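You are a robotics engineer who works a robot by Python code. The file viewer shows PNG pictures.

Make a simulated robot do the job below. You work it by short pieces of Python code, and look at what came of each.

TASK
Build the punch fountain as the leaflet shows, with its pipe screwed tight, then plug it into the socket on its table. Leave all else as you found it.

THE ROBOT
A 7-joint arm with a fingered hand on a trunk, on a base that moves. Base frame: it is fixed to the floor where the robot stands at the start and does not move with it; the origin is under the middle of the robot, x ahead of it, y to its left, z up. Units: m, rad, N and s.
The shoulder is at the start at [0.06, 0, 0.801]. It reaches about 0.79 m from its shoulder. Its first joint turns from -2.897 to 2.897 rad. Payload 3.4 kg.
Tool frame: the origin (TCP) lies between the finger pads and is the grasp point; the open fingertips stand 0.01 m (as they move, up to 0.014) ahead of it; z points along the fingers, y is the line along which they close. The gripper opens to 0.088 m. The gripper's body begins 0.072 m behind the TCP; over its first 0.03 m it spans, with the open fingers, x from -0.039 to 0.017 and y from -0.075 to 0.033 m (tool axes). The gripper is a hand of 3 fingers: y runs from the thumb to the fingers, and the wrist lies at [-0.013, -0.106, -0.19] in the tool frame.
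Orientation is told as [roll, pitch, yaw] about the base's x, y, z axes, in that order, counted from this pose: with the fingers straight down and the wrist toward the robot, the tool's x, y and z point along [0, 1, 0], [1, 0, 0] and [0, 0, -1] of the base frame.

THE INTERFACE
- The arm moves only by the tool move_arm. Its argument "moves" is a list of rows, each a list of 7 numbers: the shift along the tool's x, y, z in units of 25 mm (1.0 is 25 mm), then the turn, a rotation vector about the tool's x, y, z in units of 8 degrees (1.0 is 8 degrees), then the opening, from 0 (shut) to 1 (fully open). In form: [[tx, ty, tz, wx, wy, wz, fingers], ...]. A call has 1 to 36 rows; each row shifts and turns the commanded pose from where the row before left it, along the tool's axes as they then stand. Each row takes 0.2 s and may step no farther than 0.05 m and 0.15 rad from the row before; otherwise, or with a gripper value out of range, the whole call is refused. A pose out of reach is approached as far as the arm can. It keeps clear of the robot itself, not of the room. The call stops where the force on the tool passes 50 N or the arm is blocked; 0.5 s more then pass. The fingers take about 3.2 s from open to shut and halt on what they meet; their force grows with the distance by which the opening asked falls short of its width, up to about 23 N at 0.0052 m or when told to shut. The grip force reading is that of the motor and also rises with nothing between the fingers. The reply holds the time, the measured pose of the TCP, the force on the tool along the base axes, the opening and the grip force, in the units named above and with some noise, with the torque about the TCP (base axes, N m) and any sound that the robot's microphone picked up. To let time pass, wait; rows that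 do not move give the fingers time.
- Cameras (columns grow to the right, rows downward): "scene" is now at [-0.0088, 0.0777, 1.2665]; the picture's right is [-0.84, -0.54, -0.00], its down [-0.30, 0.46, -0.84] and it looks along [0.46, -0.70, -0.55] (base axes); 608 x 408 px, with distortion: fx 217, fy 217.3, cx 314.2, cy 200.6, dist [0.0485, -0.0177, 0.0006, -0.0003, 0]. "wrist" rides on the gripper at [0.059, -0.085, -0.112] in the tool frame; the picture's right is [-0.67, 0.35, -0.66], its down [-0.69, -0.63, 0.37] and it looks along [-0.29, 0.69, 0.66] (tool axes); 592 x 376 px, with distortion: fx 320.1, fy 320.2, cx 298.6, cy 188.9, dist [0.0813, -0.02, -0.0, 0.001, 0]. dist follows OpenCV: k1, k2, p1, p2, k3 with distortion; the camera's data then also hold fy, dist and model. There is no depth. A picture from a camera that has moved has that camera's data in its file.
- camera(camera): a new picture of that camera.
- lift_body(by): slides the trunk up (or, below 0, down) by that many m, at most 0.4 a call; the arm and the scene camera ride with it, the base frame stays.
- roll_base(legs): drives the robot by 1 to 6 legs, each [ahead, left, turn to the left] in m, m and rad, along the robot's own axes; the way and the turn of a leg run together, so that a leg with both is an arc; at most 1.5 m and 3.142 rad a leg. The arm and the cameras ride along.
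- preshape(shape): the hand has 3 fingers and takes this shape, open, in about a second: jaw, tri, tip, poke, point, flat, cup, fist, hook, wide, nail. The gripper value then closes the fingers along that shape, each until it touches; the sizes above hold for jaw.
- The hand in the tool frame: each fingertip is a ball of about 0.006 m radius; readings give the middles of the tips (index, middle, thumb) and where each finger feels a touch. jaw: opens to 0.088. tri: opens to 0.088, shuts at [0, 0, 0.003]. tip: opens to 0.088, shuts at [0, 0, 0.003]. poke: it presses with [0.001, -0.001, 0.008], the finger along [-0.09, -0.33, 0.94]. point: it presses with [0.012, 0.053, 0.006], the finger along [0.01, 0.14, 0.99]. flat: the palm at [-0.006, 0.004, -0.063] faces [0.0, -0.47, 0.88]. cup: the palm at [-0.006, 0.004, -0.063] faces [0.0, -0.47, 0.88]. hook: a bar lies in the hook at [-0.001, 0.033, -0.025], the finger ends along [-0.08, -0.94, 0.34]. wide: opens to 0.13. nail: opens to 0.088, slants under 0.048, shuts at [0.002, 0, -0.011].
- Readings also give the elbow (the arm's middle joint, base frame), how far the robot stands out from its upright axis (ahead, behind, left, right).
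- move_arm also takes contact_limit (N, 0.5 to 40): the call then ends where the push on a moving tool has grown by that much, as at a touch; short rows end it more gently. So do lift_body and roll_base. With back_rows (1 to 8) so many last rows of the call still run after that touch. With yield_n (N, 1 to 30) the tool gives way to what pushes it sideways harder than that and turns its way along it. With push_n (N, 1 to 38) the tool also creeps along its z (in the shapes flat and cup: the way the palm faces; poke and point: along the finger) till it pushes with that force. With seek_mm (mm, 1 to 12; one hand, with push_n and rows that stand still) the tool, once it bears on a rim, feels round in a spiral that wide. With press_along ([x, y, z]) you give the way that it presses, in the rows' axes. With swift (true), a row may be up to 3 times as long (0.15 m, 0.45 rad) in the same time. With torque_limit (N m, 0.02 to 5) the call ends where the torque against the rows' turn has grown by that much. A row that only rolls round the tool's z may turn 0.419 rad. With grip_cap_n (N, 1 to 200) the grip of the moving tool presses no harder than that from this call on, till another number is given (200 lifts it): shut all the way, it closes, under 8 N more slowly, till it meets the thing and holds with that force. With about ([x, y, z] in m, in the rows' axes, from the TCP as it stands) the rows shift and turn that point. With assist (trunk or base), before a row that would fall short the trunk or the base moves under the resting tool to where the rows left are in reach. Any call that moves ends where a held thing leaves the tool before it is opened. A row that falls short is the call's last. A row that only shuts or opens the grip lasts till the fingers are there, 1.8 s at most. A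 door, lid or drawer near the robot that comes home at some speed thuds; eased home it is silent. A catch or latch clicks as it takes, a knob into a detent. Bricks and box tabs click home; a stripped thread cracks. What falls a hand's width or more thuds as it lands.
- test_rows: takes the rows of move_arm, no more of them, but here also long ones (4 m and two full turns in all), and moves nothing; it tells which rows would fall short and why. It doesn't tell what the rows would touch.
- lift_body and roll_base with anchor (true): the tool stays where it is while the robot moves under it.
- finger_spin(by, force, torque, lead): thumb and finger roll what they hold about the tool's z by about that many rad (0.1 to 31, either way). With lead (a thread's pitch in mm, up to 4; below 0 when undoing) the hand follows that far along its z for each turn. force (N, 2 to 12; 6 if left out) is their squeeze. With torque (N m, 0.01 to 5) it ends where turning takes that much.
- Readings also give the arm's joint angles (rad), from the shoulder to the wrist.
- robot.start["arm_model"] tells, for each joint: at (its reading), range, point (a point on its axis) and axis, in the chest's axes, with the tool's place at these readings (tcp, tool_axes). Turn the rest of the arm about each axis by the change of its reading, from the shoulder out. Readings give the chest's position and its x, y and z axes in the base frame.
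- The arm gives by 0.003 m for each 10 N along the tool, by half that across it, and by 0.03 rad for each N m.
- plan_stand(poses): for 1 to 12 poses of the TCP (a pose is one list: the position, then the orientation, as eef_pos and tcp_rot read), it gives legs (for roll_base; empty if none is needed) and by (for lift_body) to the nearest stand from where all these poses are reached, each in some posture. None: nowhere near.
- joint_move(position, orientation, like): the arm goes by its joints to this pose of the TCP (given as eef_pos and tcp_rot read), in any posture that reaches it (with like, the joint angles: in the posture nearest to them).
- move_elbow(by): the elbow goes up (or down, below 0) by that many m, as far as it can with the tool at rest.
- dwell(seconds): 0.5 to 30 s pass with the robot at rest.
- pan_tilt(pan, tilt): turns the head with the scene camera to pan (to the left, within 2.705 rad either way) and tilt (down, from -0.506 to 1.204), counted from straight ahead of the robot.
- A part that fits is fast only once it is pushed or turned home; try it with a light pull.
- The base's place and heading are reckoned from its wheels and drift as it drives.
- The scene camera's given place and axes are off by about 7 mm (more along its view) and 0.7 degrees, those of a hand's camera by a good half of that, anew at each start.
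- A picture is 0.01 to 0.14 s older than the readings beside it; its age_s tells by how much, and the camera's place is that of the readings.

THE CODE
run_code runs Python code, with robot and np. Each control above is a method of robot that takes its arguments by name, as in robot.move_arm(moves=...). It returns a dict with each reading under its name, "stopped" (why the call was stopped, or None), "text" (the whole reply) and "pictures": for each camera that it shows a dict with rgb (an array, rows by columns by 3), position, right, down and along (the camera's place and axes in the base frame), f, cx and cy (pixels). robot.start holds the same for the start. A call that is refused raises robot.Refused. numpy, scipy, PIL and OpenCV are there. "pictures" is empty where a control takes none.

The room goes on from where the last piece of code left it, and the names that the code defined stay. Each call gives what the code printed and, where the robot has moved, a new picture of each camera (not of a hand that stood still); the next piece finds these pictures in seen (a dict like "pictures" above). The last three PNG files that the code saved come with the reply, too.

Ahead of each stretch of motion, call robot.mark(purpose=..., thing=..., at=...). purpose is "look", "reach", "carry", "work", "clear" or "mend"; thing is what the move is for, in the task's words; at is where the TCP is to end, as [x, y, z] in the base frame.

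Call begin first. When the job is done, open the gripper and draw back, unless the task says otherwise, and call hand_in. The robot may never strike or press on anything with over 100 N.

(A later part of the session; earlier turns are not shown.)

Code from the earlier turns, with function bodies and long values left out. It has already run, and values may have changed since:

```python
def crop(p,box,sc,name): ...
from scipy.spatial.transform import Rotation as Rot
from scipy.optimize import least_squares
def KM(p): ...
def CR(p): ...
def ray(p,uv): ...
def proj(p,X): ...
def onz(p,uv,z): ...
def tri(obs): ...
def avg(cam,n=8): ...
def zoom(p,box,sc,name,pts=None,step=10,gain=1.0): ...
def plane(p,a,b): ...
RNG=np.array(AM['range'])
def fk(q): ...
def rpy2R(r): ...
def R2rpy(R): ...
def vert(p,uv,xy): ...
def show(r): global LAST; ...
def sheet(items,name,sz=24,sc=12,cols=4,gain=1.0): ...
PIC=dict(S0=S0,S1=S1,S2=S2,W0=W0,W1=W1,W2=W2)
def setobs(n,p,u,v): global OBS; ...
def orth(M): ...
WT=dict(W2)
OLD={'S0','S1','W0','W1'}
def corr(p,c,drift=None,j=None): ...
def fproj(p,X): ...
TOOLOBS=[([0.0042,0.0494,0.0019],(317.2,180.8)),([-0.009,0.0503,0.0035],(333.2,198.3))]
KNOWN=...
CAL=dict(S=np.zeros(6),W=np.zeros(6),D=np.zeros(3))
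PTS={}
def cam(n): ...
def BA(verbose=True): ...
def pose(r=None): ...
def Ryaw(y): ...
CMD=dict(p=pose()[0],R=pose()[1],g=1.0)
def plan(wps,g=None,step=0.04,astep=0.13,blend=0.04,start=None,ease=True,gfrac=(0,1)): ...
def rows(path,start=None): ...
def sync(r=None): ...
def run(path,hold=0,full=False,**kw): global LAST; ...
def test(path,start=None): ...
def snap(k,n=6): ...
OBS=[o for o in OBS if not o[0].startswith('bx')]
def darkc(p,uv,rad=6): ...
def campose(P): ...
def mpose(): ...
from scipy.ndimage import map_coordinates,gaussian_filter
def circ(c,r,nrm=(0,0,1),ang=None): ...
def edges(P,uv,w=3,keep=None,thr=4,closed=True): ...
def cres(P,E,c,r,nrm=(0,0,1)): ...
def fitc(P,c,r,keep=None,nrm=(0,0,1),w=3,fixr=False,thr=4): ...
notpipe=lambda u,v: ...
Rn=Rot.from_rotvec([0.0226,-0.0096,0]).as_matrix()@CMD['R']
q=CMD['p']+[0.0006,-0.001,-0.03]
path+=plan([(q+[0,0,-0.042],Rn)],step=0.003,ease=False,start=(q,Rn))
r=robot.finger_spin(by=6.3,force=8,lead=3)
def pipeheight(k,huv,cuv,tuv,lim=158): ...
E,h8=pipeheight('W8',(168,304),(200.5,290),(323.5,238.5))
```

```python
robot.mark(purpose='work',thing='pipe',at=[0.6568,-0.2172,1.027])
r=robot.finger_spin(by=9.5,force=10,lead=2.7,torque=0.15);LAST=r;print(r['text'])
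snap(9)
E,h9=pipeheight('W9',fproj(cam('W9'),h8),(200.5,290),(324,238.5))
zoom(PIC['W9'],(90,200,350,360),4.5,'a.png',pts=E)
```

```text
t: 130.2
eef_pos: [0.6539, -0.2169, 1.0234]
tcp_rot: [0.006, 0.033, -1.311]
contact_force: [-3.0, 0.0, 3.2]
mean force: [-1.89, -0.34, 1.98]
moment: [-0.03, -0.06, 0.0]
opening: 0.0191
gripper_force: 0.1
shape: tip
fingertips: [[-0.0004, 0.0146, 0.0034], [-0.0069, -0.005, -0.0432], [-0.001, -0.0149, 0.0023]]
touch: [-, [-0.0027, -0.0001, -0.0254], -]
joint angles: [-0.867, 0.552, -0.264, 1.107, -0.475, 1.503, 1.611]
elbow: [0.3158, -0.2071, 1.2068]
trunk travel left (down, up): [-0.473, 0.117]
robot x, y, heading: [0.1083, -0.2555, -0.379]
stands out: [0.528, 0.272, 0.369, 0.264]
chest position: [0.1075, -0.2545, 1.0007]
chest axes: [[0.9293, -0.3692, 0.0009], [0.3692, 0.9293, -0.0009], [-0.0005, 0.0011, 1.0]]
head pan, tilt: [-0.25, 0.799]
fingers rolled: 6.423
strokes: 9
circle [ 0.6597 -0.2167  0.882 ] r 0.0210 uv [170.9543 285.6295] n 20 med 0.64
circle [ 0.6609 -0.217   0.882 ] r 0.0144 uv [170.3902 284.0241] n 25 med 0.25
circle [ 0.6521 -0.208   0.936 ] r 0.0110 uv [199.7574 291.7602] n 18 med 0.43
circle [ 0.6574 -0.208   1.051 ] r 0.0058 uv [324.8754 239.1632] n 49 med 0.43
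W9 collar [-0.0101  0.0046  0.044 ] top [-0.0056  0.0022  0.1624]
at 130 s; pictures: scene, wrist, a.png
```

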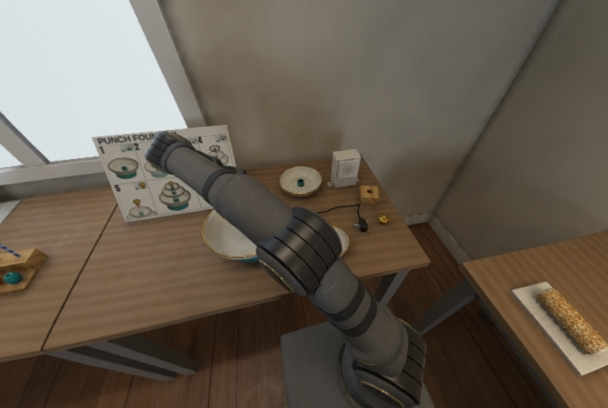

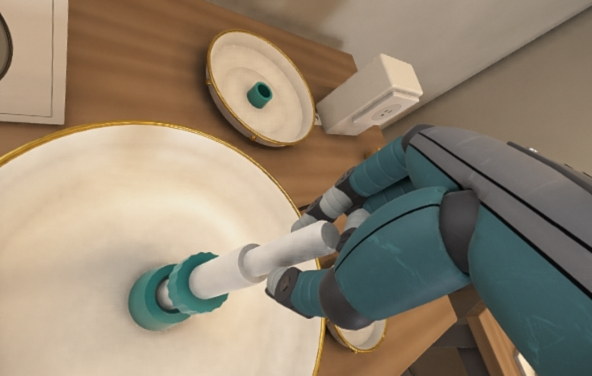

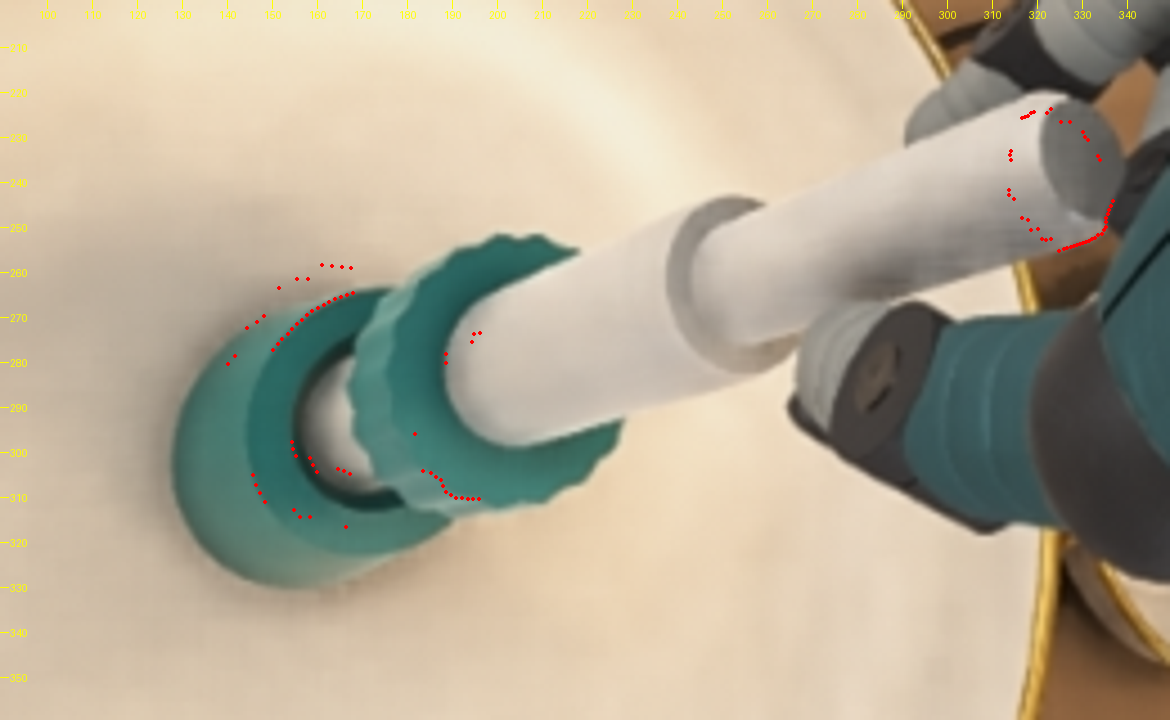

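```python
print({k:v for k,v in r.items() if k not in('text','pictures')})
E,h9=pipeheight('W9',(175,291.5),(205.5,280.5),(329.7,234))
zoom(PIC['W9'],(90,200,350,360),4.5,'a.png',pts=E)
zoom(PIC['W9'],(195,20,430,160),5,'b.png')
```

```text
{'stopped': None, 't': 130.2, 'eef_pos': [0.6539, -0.2169, 1.0234], 'tcp_rot': [0.006, 0.033, -1.311], 'contact_force': [-3.0, 0.0, 3.2], 'mean force': [-1.89, -0.34, 1.98], 'moment': [-0.03, -0.06, 0.0], 'opening': 0.0191, 'gripper_force': 0.1, 'shape': 'tip', 'fingertips': [[-0.0004, 0.0146, 0.0034], [-0.0069, -0.005, -0.0432], [-0.001, -0.0149, 0.0023]], 'touch': [None, [-0.0027, -0.0001, -0.0254], None], 'joint angles': [-0.867, 0.552, -0.264, 1.107, -0.475, 1.503, 1.611], 'elbow': [0.3158, -0.2071, 1.2068], 'trunk travel left (down, up)': [-0.473, 0.117], 'robot x, y, heading': [0.1083, -0.2555, -0.379], 'stands out': [0.528, 0.272, 0.369, 0.264], 'chest position': [0.1075, -0.2545, 1.0007], 'chest axes': [[0.9293, -0.3692, 0.0009], [0.3692, 0.9293, -0.0009], [-0.0005, 0.0011, 1.0]], 'head pan, tilt': [-0.25, 0.799], 'fingers rolled': 6.423, 'strokes': 9}
circle [ 0.6541 -0.2162  0.882 ] r 0.0210 uv [174.9688 292.0605] n 42 med 0.09
circle [ 0.6541 -0.2162  0.882 ] r 0.0144 uv [174.9487 292.0396] n 41 med 0.08
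circle [ 0.6549 -0.215   0.936 ] r 0.0110 uv [205.7914 280.5142] n 37 med 0.10
circle [ 0.6569 -0.2119  1.051 ] r 0.0052 uv [330.3121 234.5195] n 83 med 0.14
W9 collar [ 0.0003 -0.0001  0.0511] top [ 0.001  -0.0004  0.1645]
at 130 s; pictures: a.png, b.png
```

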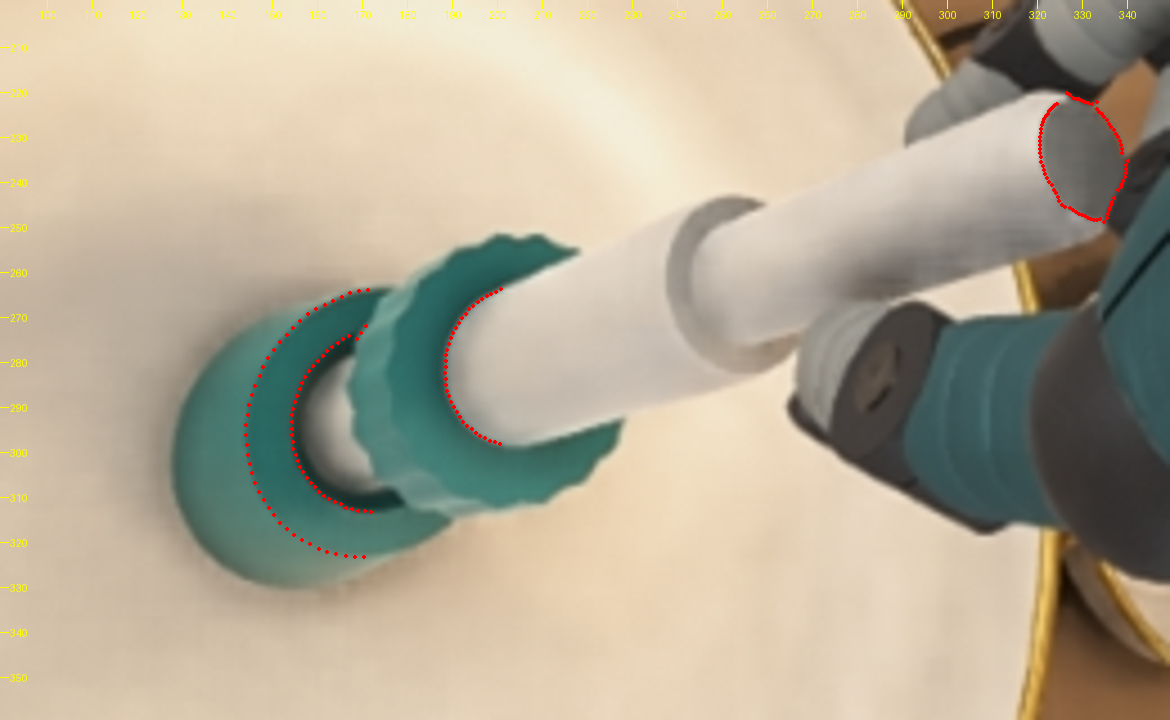

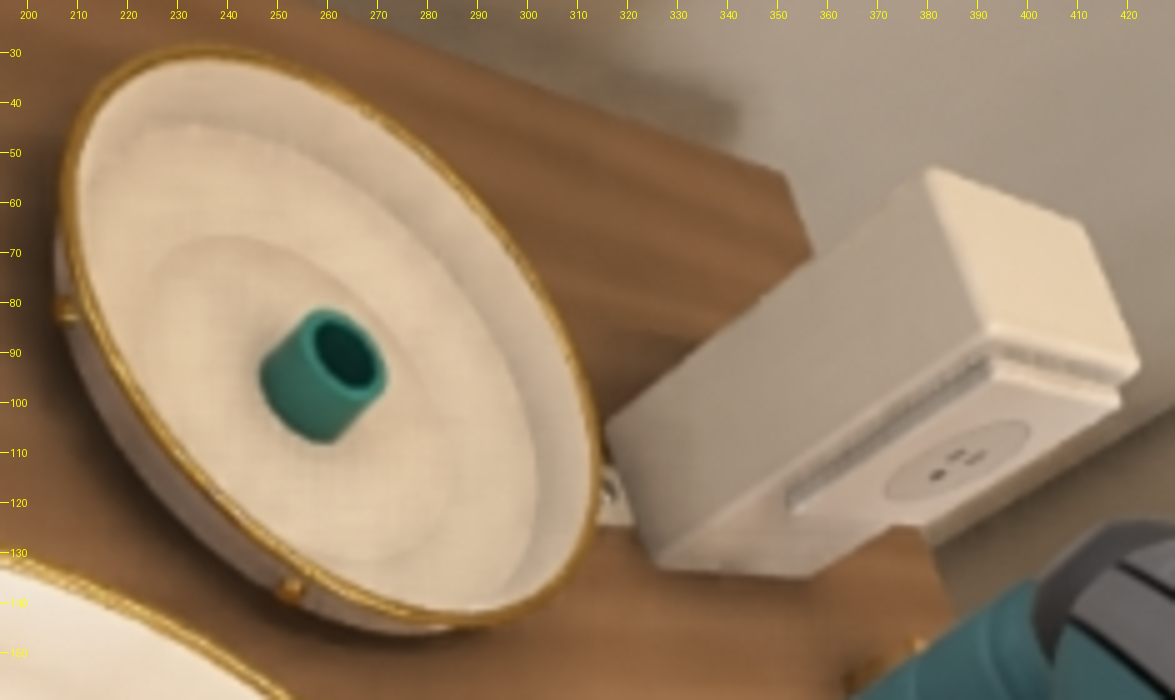

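```python
JIT={}
def cam(n): return corr(PIC[n],CAL[n[0]],CAL['D'] if n in OLD else None,JIT.get(n))
def BA(verbose=True):
    names=sorted({o[0] for o in OBS if sum(q[0]==o[0] for q in OBS)>1})
    ob=[o for o in OBS if o[0] in names];used=sorted({o[1] for o in ob}|{k[0] for k in KNOWN})
    x0=np.r_[CAL['S'],CAL['W'],CAL['D'],np.concatenate([PTS[n] if n in PTS else tri([(cam(p),(u,v)) for m,p,u,v in OBS if m==n])[0] for n in names]),np.concatenate([JIT.get(n,np.zeros(6)) for n in used])]
    k0=15+3*len(names);byp={p:[o for o in ob if o[1]==p] for p in used};ob=sum([byp[p] for p in used],[])
    def f(x):
        J=dict(zip(used,x[k0:].reshape(-1,6)))
        C={n:corr(PIC[n],x[:6] if n[0]=='S' else x[6:12],x[12:15] if n in OLD else None,J[n]) for n in used}
        P=dict(zip(names,x[15:k0].reshape(-1,3)));res=[]
        for p in used:
            if not byp[p]:continue
            X=np.array([P[o[0]] for o in byp[p]]);d=np.linalg.norm(X-C[p]['position'],axis=1);sg=np.hypot(0.35,C[p]['f']*0.0002/d)
            res+=list(((np.atleast_2d(fproj(C[p],X))-[o[2:] for o in byp[p]])/sg[:,None]).ravel())
        w=corr(WT,x[6:12])
        for X,uv in TOOLOBS: res+=list((fproj(w,np.array(X))-uv)/1.2)
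        for p,X,uv in KNOWN: res+=list((fproj(C[p],X)-uv)/0.8)
        res+=list(x[:3]/0.01)+list(x[3:6]/[0.005,0.005,0.008])+list(x[6:9]/0.006)+list(x[9:12]/[0.003,0.003,0.005])+list(x[12:15]/[0.006,0.006,0.015])
        res+=list((x[k0:].reshape(-1,6)/[0.0012,0.0012,0.0012,0.0007,0.0007,0.0007]).ravel())
        return np.array(res)
    sol=least_squares(f,x0,loss='soft_l1',x_scale=0.003,max_nfev=25)
    x=sol.x;CAL['S'],CAL['W'],CAL['D']=x[:6],x[6:12],x[12:15];JIT.update(zip(used,x[k0:].reshape(-1,6)))
    sd=np.sqrt(np.diag(np.linalg.inv(sol.jac.T@sol.jac)))
    for i,n in enumerate(names):
        PTS[n]=x[15+3*i:18+3*i]
        if verbose is True or (verbose and n in verbose): print(n,PTS[n],sd[15+3*i:18+3*i])
    print(CAL,sd[:15]);rs=f(x)
    print('rms',np.sqrt(np.mean(rs**2)),[(o[:2],rs[2*i:2*i+2].round(1)) for i,o in enumerate(ob) if np.abs(rs[2*i:2*i+2]).max()>2],'tool/known',rs[2*len(ob):2*(len(ob)+len(TOOLOBS)+len(KNOWN))].round(1))
    for n in used[-12:]: print(n,(JIT[n]*1000).round(1),end='; ')
    print()
for o in [('hub','W6',138.5,309.36),('hub','W7',162.45,302.68),('hub8','W8',167.27,303.8),('hub9','W9',174.96,292.05),('bb','W9',263.2,90.2),('gnd','W9',381.8,114.5),('sL','W9',385.6,110.4),('sR','W9',389.2,111.2),('tcorner','W9',351,54)]: setobs(*o)
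def colc(p,uv,rad,fn):
    g=fn(np.asarray(p['rgb'],float));u,v=uv
    for _ in range(4):
        yy,xx=np.mgrid[:g.shape[0],:g.shape[1]];d=np.hypot(xx-u,yy-v);m=d<rad
        bg=np.median(g[(d>=rad-1)&(d<rad+1)]);w=np.clip(g[m]-bg-0.25*(g[m].max()-bg),0,0.5*(g[m].max()-bg))
        u,v=(w*xx[m]).sum()/w.sum(),(w*yy[m]).sum()/w.sum()
    return float(u),float(v)
for k in('W6','W7'):
    uv=colc(PIC[k],fproj(cam(k),PTS['leafC']),8,lambda a:-a[...,2]);print(k,uv,fproj(cam(k),PTS['leafC']));setobs('leafC',k,*uv)
BA()
for k,uv,top in(('W7',(162.45,302.68),(319.8,236.3)),('W8',(167.27,303.8),(324.17,238.2)),('W9',(174.96,292.05),(330.3,234.5))):
    h=onz(cam(k),uv,PTS['hub'][2]);t=vert(cam(k),top,h);p,R=campose(PIC[k]);print(k,h,t,'tcp',p,PIC[k]['rd']['eef_pos'],'top in tool',R.T@(t-p))
```

```text
W6 (285.1288689073396, 208.12996869825847) [283.9828 207.5969]
W7 (309.1529674105755, 197.14620460236515) [307.3234 197.2962]
bb [ 0.7943 -0.5051  0.8269] [0.0013 0.0017 0.002 ]
ctop [ 0.4426 -0.6386  0.8411] [0.0013 0.0013 0.002 ]
gnd [ 0.6631 -0.6537  0.8929] [0.001  0.001  0.0016]
hub [ 0.6561 -0.2164  0.8845] [0.0015 0.0008 0.0021]
leafC [ 0.8972 -0.1932  0.8605] [0.0033 0.001  0.0031]
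leafTR [ 0.9708 -0.3167  1.0654] [0.0048 0.0014 0.0023]
plBR [ 0.6477 -0.6906  0.862 ] [0.0013 0.0012 0.0021]
pstep [ 0.5647 -0.6878  0.9429] [0.0009 0.0011 0.0015]
ptop [ 0.5648 -0.6886  0.9984] [0.0009 0.0011 0.0013]
sL [ 0.6657 -0.648   0.9048] [0.001  0.001  0.0015]
sR [ 0.6609 -0.6597  0.9044] [0.001  0.001  0.0015]
sb [ 0.476  -0.4191  0.8286] [0.0017 0.0015 0.0024]
screw [ 0.7261 -0.6125  0.8031] [0.0016 0.0011 0.0021]
tab1 [ 0.718  -0.599   0.8013] [0.0015 0.0011 0.0021]
tab2 [ 0.7388 -0.6082  0.8033] [0.0017 0.0011 0.0023]
tcorner [ 0.8106 -0.8874  0.8   ] [0.0017 0.0018 0.0022]
{'S': array([-0.0118, -0.0039,  0.0032,  0.0027, -0.0026,  0.0001]), 'W': array([ 0.0032,  0.0013, -0.0005, -0.0026, -0.0002,  0.0026]), 'D': array([ 0.0024, -0.0039, -0.0001])} [0.0026 0.003  0.0021 0.0026 0.002  0.0015 0.0021 0.002  0.0018 0.0006 0.0006 0.0015 0.0017 0.0019 0.0026]
rms 0.4091819588563645 [] tool/known [ 1.4  0.5 -0.9 -1.   0.1  0.8 -1.2  0.6  0.4 -0.3]
S0 [ 0.4 -0.   0.1 -0.   0.1 -0. ]; S1 [ 0.3  0.6 -0.2 -0.2  0.1 -0.1]; S2 [-0.2 -0.8  0.1  0.3 -0.2  0.1]; W0 [-0.1 -0.4 -0.2  0.3 -0.3  0.1]; W1 [-0.1  0.8  0.3 -0.1  0.  -0.2]; W2 [-0.1  0.1 -0.4 -0.2 -0.1 -0.1]; W3 [-0.1  0.3  0.1 -0.5  0.3 -0.1]; W4 [ 0.2 -0.1  0.2  0.4  0.1 -0.2]; W6 [ 0.3 -0.2 -0.1  0.   0.4  0.1]; W7 [-0.   0.4  0.1 -0.2 -0.  -0.2]; W9 [-0.9 -0.2  0.3  0.3 -0.3  0.5]; 
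W7 [ 0.6561 -0.2164  0.8845] [ 0.6561 -0.2164  1.0545] tcp [ 0.6564 -0.2185  1.037 ] [0.6568, -0.2172, 1.0367] top in tool [ 0.0022  0.001  -0.0174]
W8 [ 0.6569 -0.2161  0.8845] [ 0.6569 -0.2161  1.0518] tcp [ 0.6573 -0.2167  1.032 ] [0.6568, -0.2168, 1.0313] top in tool [ 0.0011  0.0003 -0.0198]
W9 [ 0.6556 -0.215   0.8845] [ 0.6559 -0.2151  1.0483] tcp [ 0.6533 -0.2154  1.0226] [0.6539, -0.2169, 1.0234] top in tool [ 0.0028 -0.0005 -0.0257]
at 130 s; pictures: none, as the robot has not moved
```

```python
def sync(r=None):
    p1,R1=pose(r);p2,R2=mpose();CMD['p']=(p1+p2)/2;CMD['R']=orth(R1+R2)
sync();CMD['g']=0.22
AX=np.array([0.656,-0.2162])
def rollpath(p,R,ang,g,step=0.25):
    N=1
    while True:
        k=np.arange(N);w=np.minimum(1,np.minimum(k+1,N-k)*0.4)
        if w.sum()*step>=abs(ang):break
        N+=1
    return [(np.array(p),R@Rot.from_euler('z',a).as_matrix(),g) for a in np.cumsum(w)/w.sum()*ang]
q=np.r_[AX,1.032]
path=plan([(q,Ryaw(-1.15))],g=0.34,ease=False)
path+=rollpath(q,Ryaw(-1.15),-2.25,0.34)
test(path)
robot.mark(purpose='work',thing='pipe',at=q.tolist())
r=run(path,full=True)
snap(10);C=cam('W10');h=np.r_[AX,0.8845]
E,_=pipeheight('W10',fproj(C,h),fproj(C,h+[0,0,0.051]),fproj(C,h+[0,0,0.164]))
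print(mpose()[0])
zoom(PIC['W10'],(90,200,350,360),4.5,'a.png',pts=E)
```

```text
every row is in reach
fingertips at the last pose, as now bent (base frame): [[0.663, -0.203, 1.029], [0.66, -0.224, 1.075], [0.651, -0.23, 1.03]]
rows 13 err [ 0.0007 -0.0009 -0.0006] [-0.0014 -0.0049 -0.001 ]
t: 133.5
eef_pos: [0.6567, -0.2171, 1.0314]
tcp_rot: [-0.005, -0.001, 1.099]
contact_force: [0.0, 0.2, 1.0]
moment: [0.04, 0.02, 0.01]
opening: 0.0308
gripper_force: 0.0
shape: tip
fingertips: [[0.0006, 0.0206, 0.003], [-0.0078, -0.003, -0.0391], [-0.0002, -0.0221, 0.0023]]
joint angles: [-0.162, 0.454, 0.185, 1.227, 0.538, 1.229, -1.283]
elbow: [0.3075, -0.3022, 1.2209]
joints allow a turn about the tool's z of: [2.793, -0.698]
trunk travel left (down, up): [-0.473, 0.117]
robot x, y, heading: [0.1083, -0.2555, -0.379]
stands out: [0.544, 0.272, 0.281, 0.264]
chest position: [0.1081, -0.2549, 1.0006]
chest axes: [[0.9293, -0.3693, 0.0001], [0.3693, 0.9293, -0.0008], [0.0002, 0.0008, 1.0]]
head pan, tilt: [-0.25, 0.799]
circle [ 0.6572 -0.2138  0.882 ] r 0.0210 uv [166.0479 297.0004] n 41 med 0.11
circle [ 0.6573 -0.2138  0.882 ] r 0.0144 uv [166.1843 297.105 ] n 38 med 0.08
circle [ 0.6561 -0.2144  0.936 ] r 0.0110 uv [197.8737 284.8795] n 36 med 0.10
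circle [ 0.6541 -0.2157  1.051 ] r 0.0053 uv [320.084  238.7113] n 83 med 0.10
W10 collar [ 0.     -0.0001  0.0516] top [ 0.0001 -0.0002  0.1659]
[ 0.6567 -0.216   1.0321]
at 134 s; pictures: scene, wrist, a.png
```

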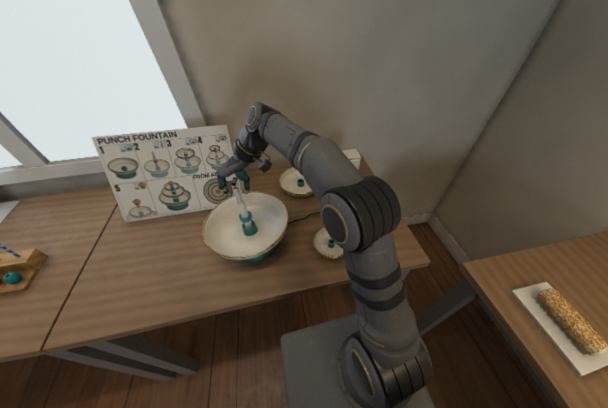

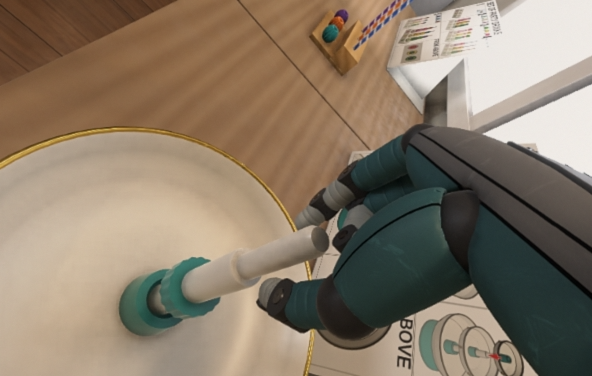

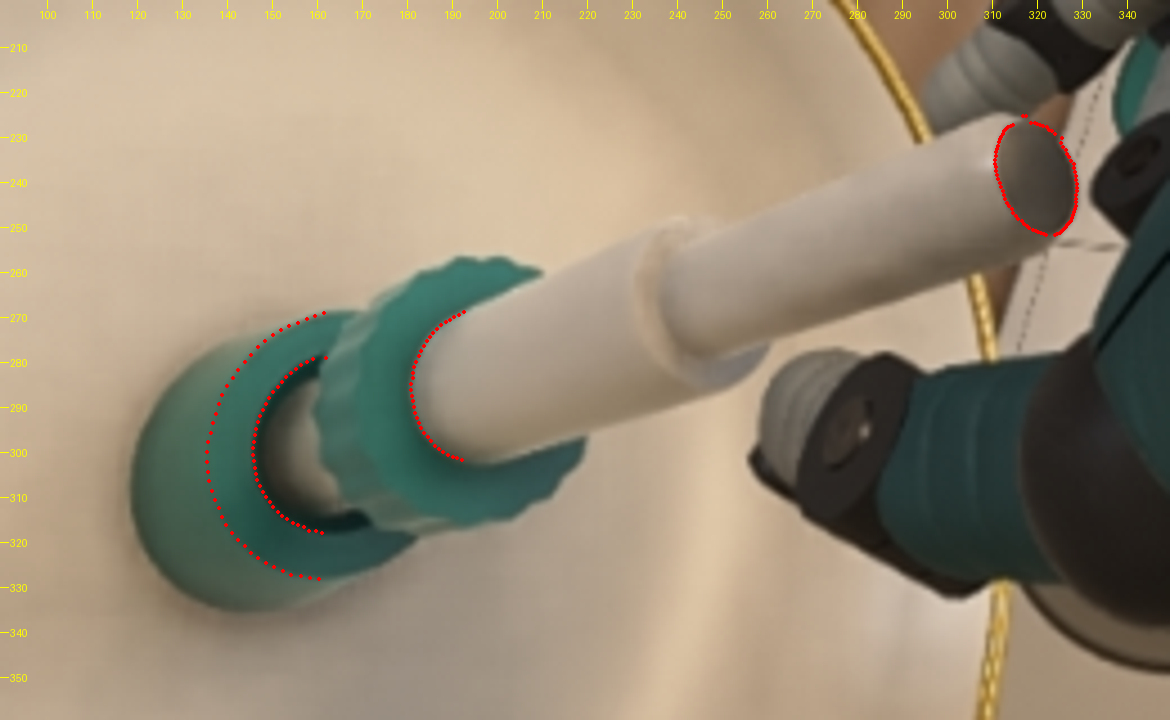

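```python
r=run([(CMD['p'],CMD['R'],0.0)],hold=1);print(r.get('touch'))
st=rollpath(CMD['p'],CMD['R'],2.5,0.0,step=0.12)
n=len(st);st=[(p+[0,0,-0.001*(i+1)/n],R,g) for i,(p,R,g) in enumerate(st)]
r=run(st,torque_limit=0.2,full=True)
def lookpipe(k):
    snap(k);C=cam('W%d'%k);h=np.r_[AX,0.8845]
    E,_=pipeheight('W%d'%k,fproj(C,h),fproj(C,h+[0,0,0.051]),fproj(C,h+[0,0,0.164]))
    zoom(PIC['W%d'%k],(90,200,350,360),4.5,'a.png',pts=E)
lookpipe(11)
```

```text
rows 2 err [ 0.0014  0.001  -0.0002] [-0.0005 -0.0054 -0.005 ]
{'stopped': None, 't': 135.3, 'eef_pos': [0.6574, -0.2152, 1.0318], 'tcp_rot': [-0.005, -0.002, 1.095], 'contact_force': [1.8, 0.4, -0.3], 'moment': [0.08, -0.05, -0.06], 'opening': 0.0061, 'gripper_force': 22.5, 'joint angles': [-0.162, 0.454, 0.185, 1.227, 0.539, 1.225, -1.283]}
[[0.0008, 0.0072, 0.0043], None, [0.0012, -0.0054, 0.0023]]
rows 23 err [ 0.004  -0.0079  0.0006] [-0.0101 -0.0091  0.972 ]
t: 140.0
eef_pos: [0.66, -0.2241, 1.0316]
tcp_rot: [0.001, -0.013, -0.428]
contact_force: [2.6, -5.2, -2.2]
moment: [-0.04, 0.0, -0.03]
opening: 0.0
gripper_force: 23.5
shape: tip
fingertips: [[0.0027, -0.0042, 0.0002], [-0.0085, -0.0014, -0.0447], [-0.0044, 0.0073, -0.0034]]
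touch: [[0.0015, -0.0018, -0.0035], -, -]
joint angles: [-0.698, 0.216, -0.119, 1.55, -0.459, 0.876, 0.846]
elbow: [0.2502, -0.2531, 1.2449]
joints allow a turn about the tool's z of: [1.222, -2.094]
trunk travel left (down, up): [-0.473, 0.117]
robot x, y, heading: [0.1083, -0.2555, -0.379]
stands out: [0.535, 0.272, 0.315, 0.264]
chest position: [0.1084, -0.2553, 1.0003]
chest axes: [[0.9293, -0.3692, -0.0005], [0.3692, 0.9293, -0.0005], [0.0007, 0.0002, 1.0]]
head pan, tilt: [-0.25, 0.799]
stopped in row 14: the held thing left the tool; the commanded pose is now the measured one
circle [ 0.6546 -0.2151  0.882 ] r 0.0210 uv [151.0929 307.3524] n 46 med 0.14
circle [ 0.6545 -0.2153  0.882 ] r 0.0144 uv [151.3612 307.4343] n 40 med 0.09
circle [ 0.6551 -0.2154  0.936 ] r 0.0110 uv [184.708  293.4442] n 27 med 0.46
circle [ 0.6556 -0.2136  1.051 ] r 0.0059 uv [307.3796 241.182 ] n 45 med 0.26
W11 collar [0.0003 0.0002 0.055 ] top [0.0015 0.0009 0.1682]
at 140 s; pictures: scene, wrist, a.png
```

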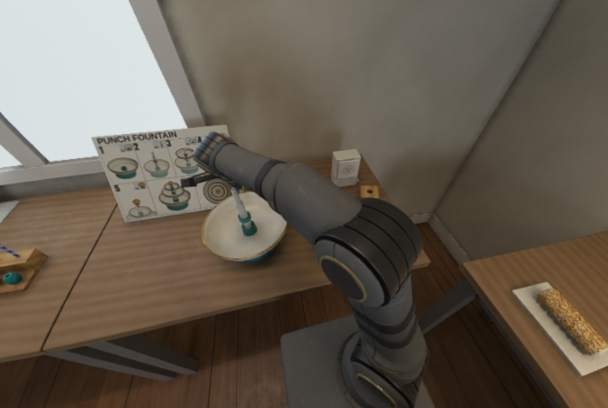

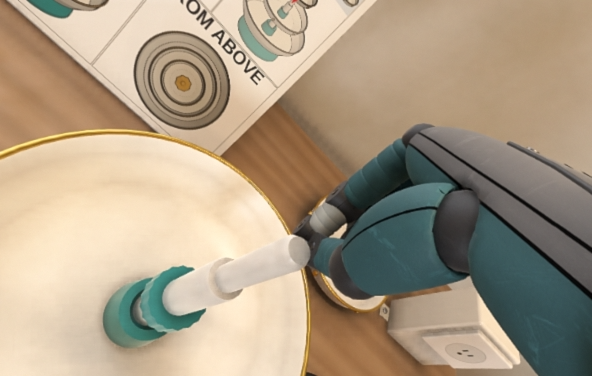

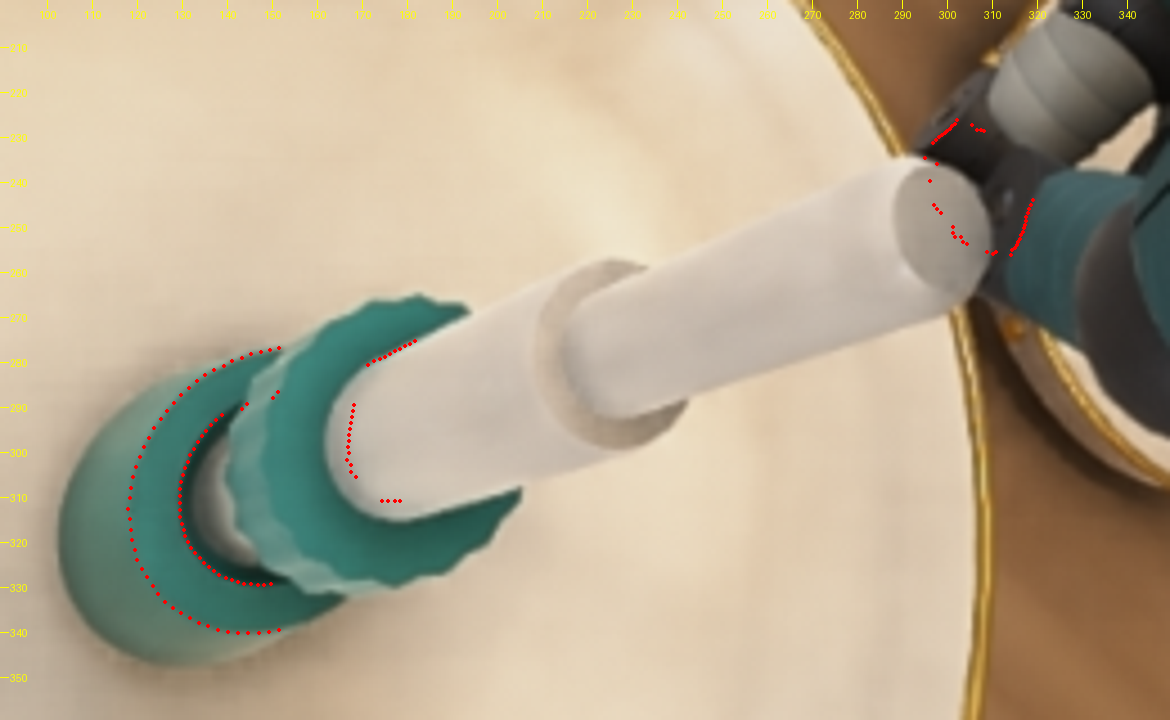

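```python
def Rtilt(yaw,th): return Ryaw(yaw)@Rot.from_euler('y',th).as_matrix()
print(Rtilt(0,np.pi/4).T@[0,0,1])
print(CMD, pose(), mpose()[0])
# basin rim
def fitmulti(ks,c,r,keeps=None,w=3,nrm=(0,0,1),fn=None):
    x=np.r_[c,r]
    for it in range(3):
        Es=[(cam(k),(fn or edges)(cam(k),fproj(cam(k),circ(x[:3],x[3],nrm)),w if it==0 else max(2,w/2),(keeps or {}).get(k))) for k in ks]
        so=least_squares(lambda x:np.concatenate([cres(P,E,x[:3],x[3],nrm) for P,E in Es if len(E)]),x,loss='soft_l1',f_scale=0.3,x_scale=1e-3);x=so.x
    print('circle',x,[len(E) for P,E in Es],'med %.2f'%np.median(np.abs(so.fun)));return x,Es
def gold(P,uv,w=3,keep=None):
    img=np.asarray(P['rgb'],float);g_=(img[...,1]-img[...,2])/(img[...,1]+img[...,2]+1)-0.5*np.abs((img[...,0]-img[...,1])/(img[...,0]+img[...,1]+1)-0.1)
    t=np.roll(uv,-1,0)-np.roll(uv,1,0);t/=np.linalg.norm(t,axis=1)[:,None];n=np.c_[t[:,1],-t[:,0]];out=[];ss=np.arange(-w,w+.01,0.1)
    for q,m in zip(uv,n):
        if not(w<q[0]<img.shape[1]-w-1 and w<q[1]<img.shape[0]-w-1) or (keep and not keep(*q)):continue
        g=gaussian_filter(map_coordinates(g_,[q[1]+ss*m[1],q[0]+ss*m[0]],order=1),8);i=g.argmax()
        if g[i]>0.2 and 2<i<len(ss)-3: out.append(q+ss[i]*m)
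    return np.array(out)
xb,Es=fitmulti(['W0','W1','W6','W7','W9','W10'],[0.656,-0.2162,0.91],0.135,w=12,fn=gold)
zoom(PIC['W6'],(0,0,592,376),2,'a.png',pts=fproj(cam('W6'),circ(xb[:3],xb[3])),step=40)
xl,Es=fitmulti(['W1','W2','W3','W9'],[0.7943,-0.5051,0.825],0.09,w=6,fn=gold)
zoom(PIC['W9'],(195,20,430,160),4,'b.png',pts=fproj(cam('W9'),circ(xl[:3],xl[3])))
xs,Es=fitmulti(['W0','W1','W2'],[0.476,-0.419,0.825],0.06,w=6,fn=gold)
zoom(PIC['W1'],(200,200,320,300),6,'c.png',pts=fproj(cam('W1'),circ(xs[:3],xs[3])))
```

```text
[ 0.7071  0.     -0.7071]
{'p': array([ 0.6595, -0.2239,  1.0316]), 'R': array([[ 0.4154,  0.9096,  0.0122],
       [ 0.9096, -0.4154, -0.004 ],
       [ 0.0014,  0.0128, -0.9999]]), 'g': 0.0} (array([ 0.66  , -0.2241,  1.0316]), array([[ 0.415 ,  0.9097,  0.0122],
       [ 0.9098, -0.415 , -0.0045],
       [ 0.001 ,  0.013 , -0.9999]])) [ 0.659  -0.2236  1.0317]
circle [ 0.6547 -0.2174  0.9094  0.1284] [38, 73, 39, 34, 35, 34] med 0.42
circle [ 0.7926 -0.5045  0.8379  0.0924] [50, 37, 19, 90] med 0.38
circle [ 0.4754 -0.4194  0.8335  0.0598] [28, 88, 34] med 0.29
at 140 s; pictures: a.png, b.png, c.png
```

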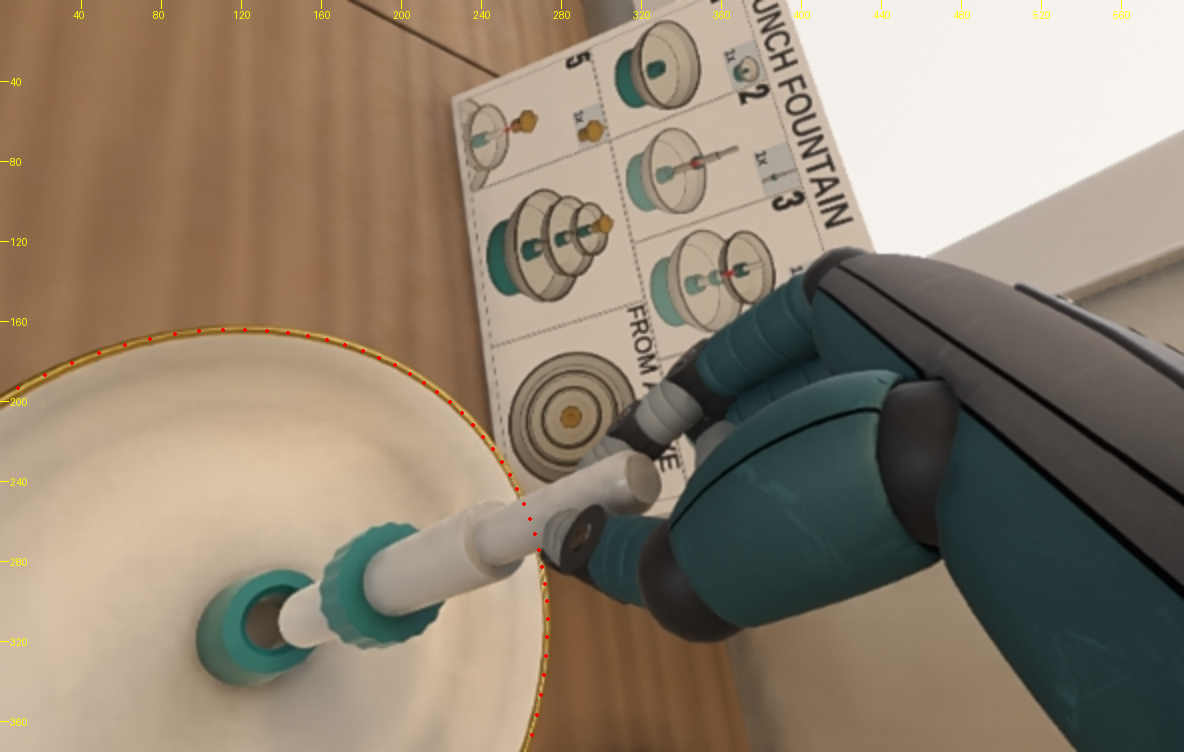

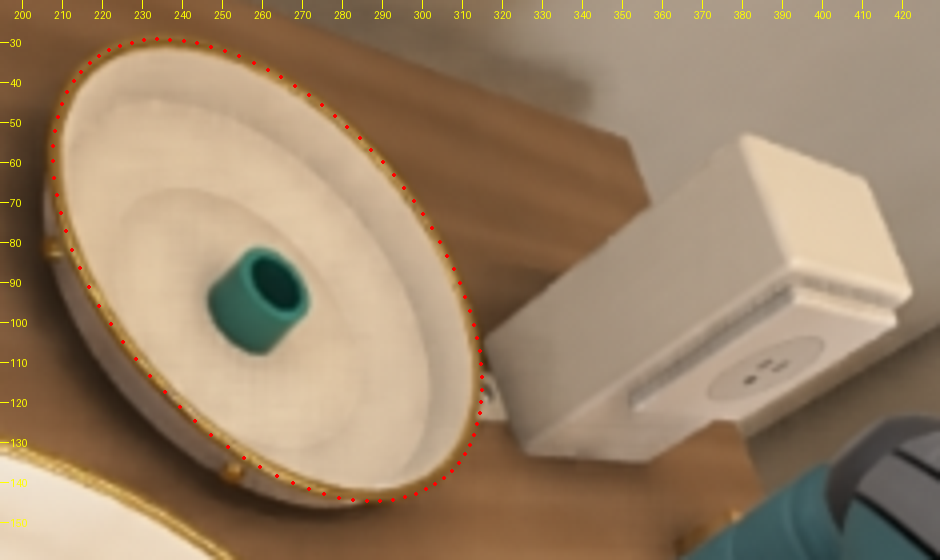

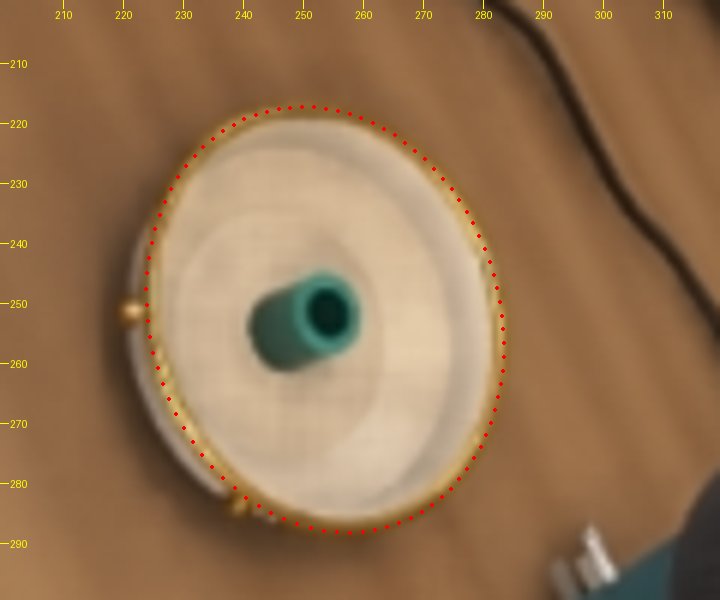

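```python
TH=np.radians(50)
def xh(yaw): return np.array([-np.sin(yaw),np.cos(yaw),0])
def yh(yaw): return np.array([np.cos(yaw),np.sin(yaw),0])
qa=CMD['p']-0.05*xh(-0.43)+[0,0,-0.005]
pa=plan([(qa,Rtilt(-0.40,0.15))],g=0.5,step=0.02,gfrac=(0.4,1))
Y0=0.2
qc=np.r_[AX,0.9315]
pb=plan([(qc-0.035*xh(Y0)+[0,0,0.012],Rtilt(Y0,TH))],start=pa[-1][:2],step=0.03)
pc=plan([(qc,Rtilt(Y0,TH))],start=pb[-1][:2])
pd=plan([(qc,Rtilt(Y0-1.6,TH))],start=pc[-1][:2])
test(pa+pb+pc+pd)
def ik(p,R,q0,chest=None):
    rd=LAST;cp=np.array(rd['chest position']) if chest is None else chest;CA=orth(np.array(rd['chest axes']).T)
    pl=CA.T@(p-cp);Rl=CA.T@R
    def f(q):
        a,B,pts=fk(q);return np.r_[(a-pl)*100,Rot.from_matrix(B@Rl.T).as_rotvec()*30,(q-q0)*0.3]
    so=least_squares(f,np.clip(q0,RNG[:,0]+1e-3,RNG[:,1]-1e-3),bounds=(RNG[:,0],RNG[:,1]))
    pts=fk(so.x)[2]@CA.T+cp
    return so.x,np.linalg.norm(so.fun[:3])/100,pts
def sim(path,q=None,every=3):
    q=np.array(LAST['joint angles']) if q is None else q
    for i,(p,R,g) in enumerate(path):
        q,e,pts=ik(p,R,q)
        if i%every==0 or i==len(path)-1: print(i,q.round(2),'e %.4f'%e,'elbow',pts[3].round(2),'wrist',pts[5].round(2))
    return q
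sim(pa+pb+pc+pd)
```

```text
every row is in reach
fingertips at the last pose, as now bent (base frame): [[0.655, -0.207, 0.934], [0.615, -0.217, 0.955], [0.65, -0.219, 0.93]]
0 [-0.68  0.2  -0.12  1.58 -0.44  0.85  0.83] e 0.0000 elbow [ 0.25 -0.26  1.25] wrist [ 0.55 -0.2   1.22]
3 [-0.58  0.08 -0.16  1.74 -0.25  0.7   0.64] e 0.0000 elbow [ 0.22 -0.27  1.26] wrist [ 0.53 -0.26  1.21]
6 [-0.48  0.09 -0.16  1.79  0.1   0.61  0.3 ] e 0.0000 elbow [ 0.22 -0.28  1.26] wrist [ 0.53 -0.29  1.2 ]
9 [-0.19  0.26 -0.04  1.77  0.9   0.73 -0.53] e 0.0000 elbow [ 0.26 -0.3   1.24] wrist [ 0.55 -0.36  1.14]
12 [-0.02  0.54  0.05  1.61  1.17  1.03 -0.87] e 0.0000 elbow [ 0.32 -0.33  1.21] wrist [ 0.58 -0.42  1.07]
15 [-0.04  0.52  0.1   1.72  1.27  0.94 -0.94] e 0.0000 elbow [ 0.32 -0.33  1.21] wrist [ 0.58 -0.38  1.04]
18 [-0.06  0.34  0.13  1.99  1.6   0.64 -1.05] e 0.0000 elbow [ 0.28 -0.31  1.23] wrist [ 0.53 -0.35  1.04]
21 [-0.24  0.2   0.09  2.19  2.37  0.36 -1.47] e 0.0000 elbow [ 0.25 -0.29  1.25] wrist [ 0.49 -0.29  1.04]
24 [-1.72  0.48 -1.28  2.25  2.86  0.26 -1.28] e 0.0001 elbow [ 0.23 -0.16  1.23] wrist [ 0.47 -0.23  1.04]
27 [-1.92  0.8  -1.39  2.14  2.86 -0.1  -0.76] e 0.0000 elbow [ 0.2  -0.09  1.18] wrist [ 0.48 -0.16  1.04]
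29 [-1.91  0.85 -1.36  2.07  2.86 -0.27 -0.65] e 0.0000 elbow [ 0.21 -0.08  1.17] wrist [ 0.49 -0.14  1.04]
at 140 s; pictures: scene, wrist
```

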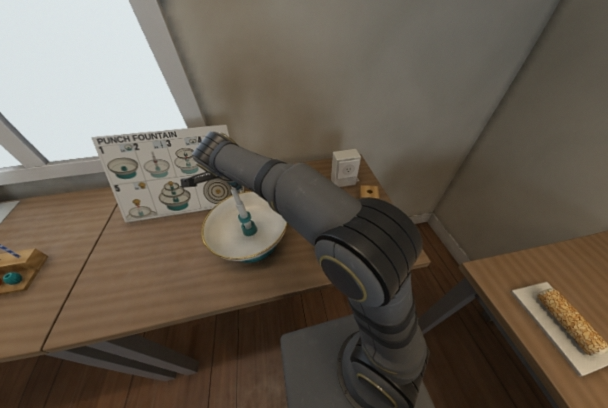

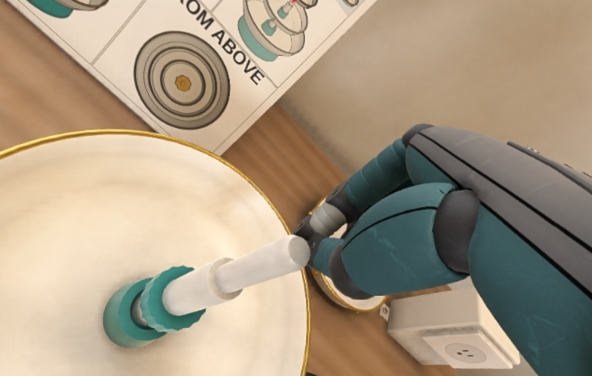

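```python
Y0=0.75
robot.mark(purpose='mend',thing='pipe',at=qc.tolist())
r=run(pa)
r=robot.preshape(shape='jaw');show(r);CMD['g']=1.0
pb=plan([(qc-0.05*xh(0.2)+[0,0,0.05],Rtilt(0.2,0.55)),(qc-0.03*xh(Y0)+[0,0,0.010],Rtilt(Y0,TH))],step=0.03,g=0.8)
sim(pb+plan([(qc,Rtilt(-0.3,TH))],start=(qc,Rtilt(Y0,TH))))
r=run(pb,full=True)
snap(12)
C=cam('W12');h=np.r_[AX,0.8845]
zoom(PIC['W12'],(0,0,592,376),2,'a.png',step=40,pts=np.vstack([fproj(C,circ(h,0.021)),fproj(C,circ(h+[0,0,0.051],0.011)),fproj(C,circ(h+[0,0,0.11],0.011))]))
zoom(PIC['S12'],(195,140,335,275),7,'b.png',gain=1.3)
```

```text
rows 5 err [-0.0012  0.0032  0.0019] [0.0029 0.0042 0.005 ]
{'stopped': None, 't': 141.7, 'eef_pos': [0.6375, -0.2661, 1.0285], 'tcp_rot': [0.151, 0.005, -0.395], 'contact_force': [-0.1, -0.3, -0.3], 'moment': [-0.01, 0.0, -0.01], 'opening': 0.0407, 'gripper_force': 0.1, 'joint angles': [-0.557, 0.066, -0.147, 1.754, -0.206, 0.689, 0.597]}
{'stopped': None, 't': 142.6, 'eef_pos': [0.6375, -0.266, 1.0286], 'tcp_rot': [0.149, 0.006, -0.395], 'contact_force': [0.5, 0.4, 0.1], 'moment': [-0.02, 0.0, -0.02], 'opening': 0.0766, 'gripper_force': 0.1, 'joint angles': [-0.557, 0.066, -0.147, 1.752, -0.206, 0.691, 0.597]}
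0 [-0.53  0.07 -0.15  1.77 -0.13  0.65  0.5 ] e 0.0000 elbow [ 0.22 -0.27  1.26] wrist [ 0.53 -0.27  1.21]
3 [-0.29  0.18 -0.08  1.73  0.56  0.68 -0.28] e 0.0000 elbow [ 0.25 -0.29  1.25] wrist [ 0.55 -0.34  1.18]
6 [-0.09  0.42  0.03  1.56  0.91  0.96 -0.77] e 0.0000 elbow [ 0.3  -0.32  1.23] wrist [ 0.59 -0.39  1.14]
9 [-0.04  0.76  0.09  1.16  0.9   1.33 -0.82] e 0.0000 elbow [ 0.36 -0.34  1.17] wrist [ 0.65 -0.42  1.09]
12 [-0.07  1.09  0.13  0.71  0.88  1.62 -0.76] e 0.0000 elbow [ 0.4  -0.35  1.09] wrist [ 0.7  -0.42  1.05]
15 [-0.03  0.73  0.13  1.38  1.03  1.23 -0.9 ] e 0.0000 elbow [ 0.35 -0.34  1.17] wrist [ 0.63 -0.4   1.04]
18 [-0.01  0.49  0.15  1.78  1.3   0.87 -0.95] e 0.0000 elbow [ 0.31 -0.33  1.22] wrist [ 0.57 -0.38  1.04]
21 [-0.04  0.31  0.19  2.05  1.72  0.56 -1.1 ] e 0.0000 elbow [ 0.27 -0.31  1.24] wrist [ 0.51 -0.34  1.04]
22 [-0.05  0.29  0.19  2.08  1.8   0.52 -1.14] e 0.0000 elbow [ 0.27 -0.31  1.24] wrist [ 0.51 -0.33  1.04]
rows 13 err [-0.0022  0.0038  0.    ] [-0.0004  0.001   0.007 ]
t: 146.9
eef_pos: [0.6742, -0.2344, 0.9415]
tcp_rot: [0.873, 0.001, 0.757]
contact_force: [0.0, 0.1, 0.2]
moment: [0.02, 0.0, -0.01]
opening: 0.0712
gripper_force: 0.1
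shape: jaw
fingertips: [[0.0048, 0.041, 0.0025], [-0.0089, 0.0409, 0.004], [0.0, -0.0411, 0.0034]]
joint angles: [-0.079, 1.091, 0.113, 0.705, 0.895, 1.63, -0.761]
elbow: [0.3998, -0.3491, 1.0898]
joints allow a turn about the tool's z of: [1.571, -0.175]
trunk travel left (down, up): [-0.473, 0.117]
robot x, y, heading: [0.1083, -0.2555, -0.379]
stands out: [0.661, 0.272, 0.281, 0.264]
chest position: [0.1098, -0.2553, 1.0009]
chest axes: [[0.9293, -0.3692, -0.0001], [0.3692, 0.9293, -0.0007], [0.0004, 0.0006, 1.0]]
head pan, tilt: [-0.25, 0.799]
at 147 s; pictures: scene, wrist, a.png, b.png
```

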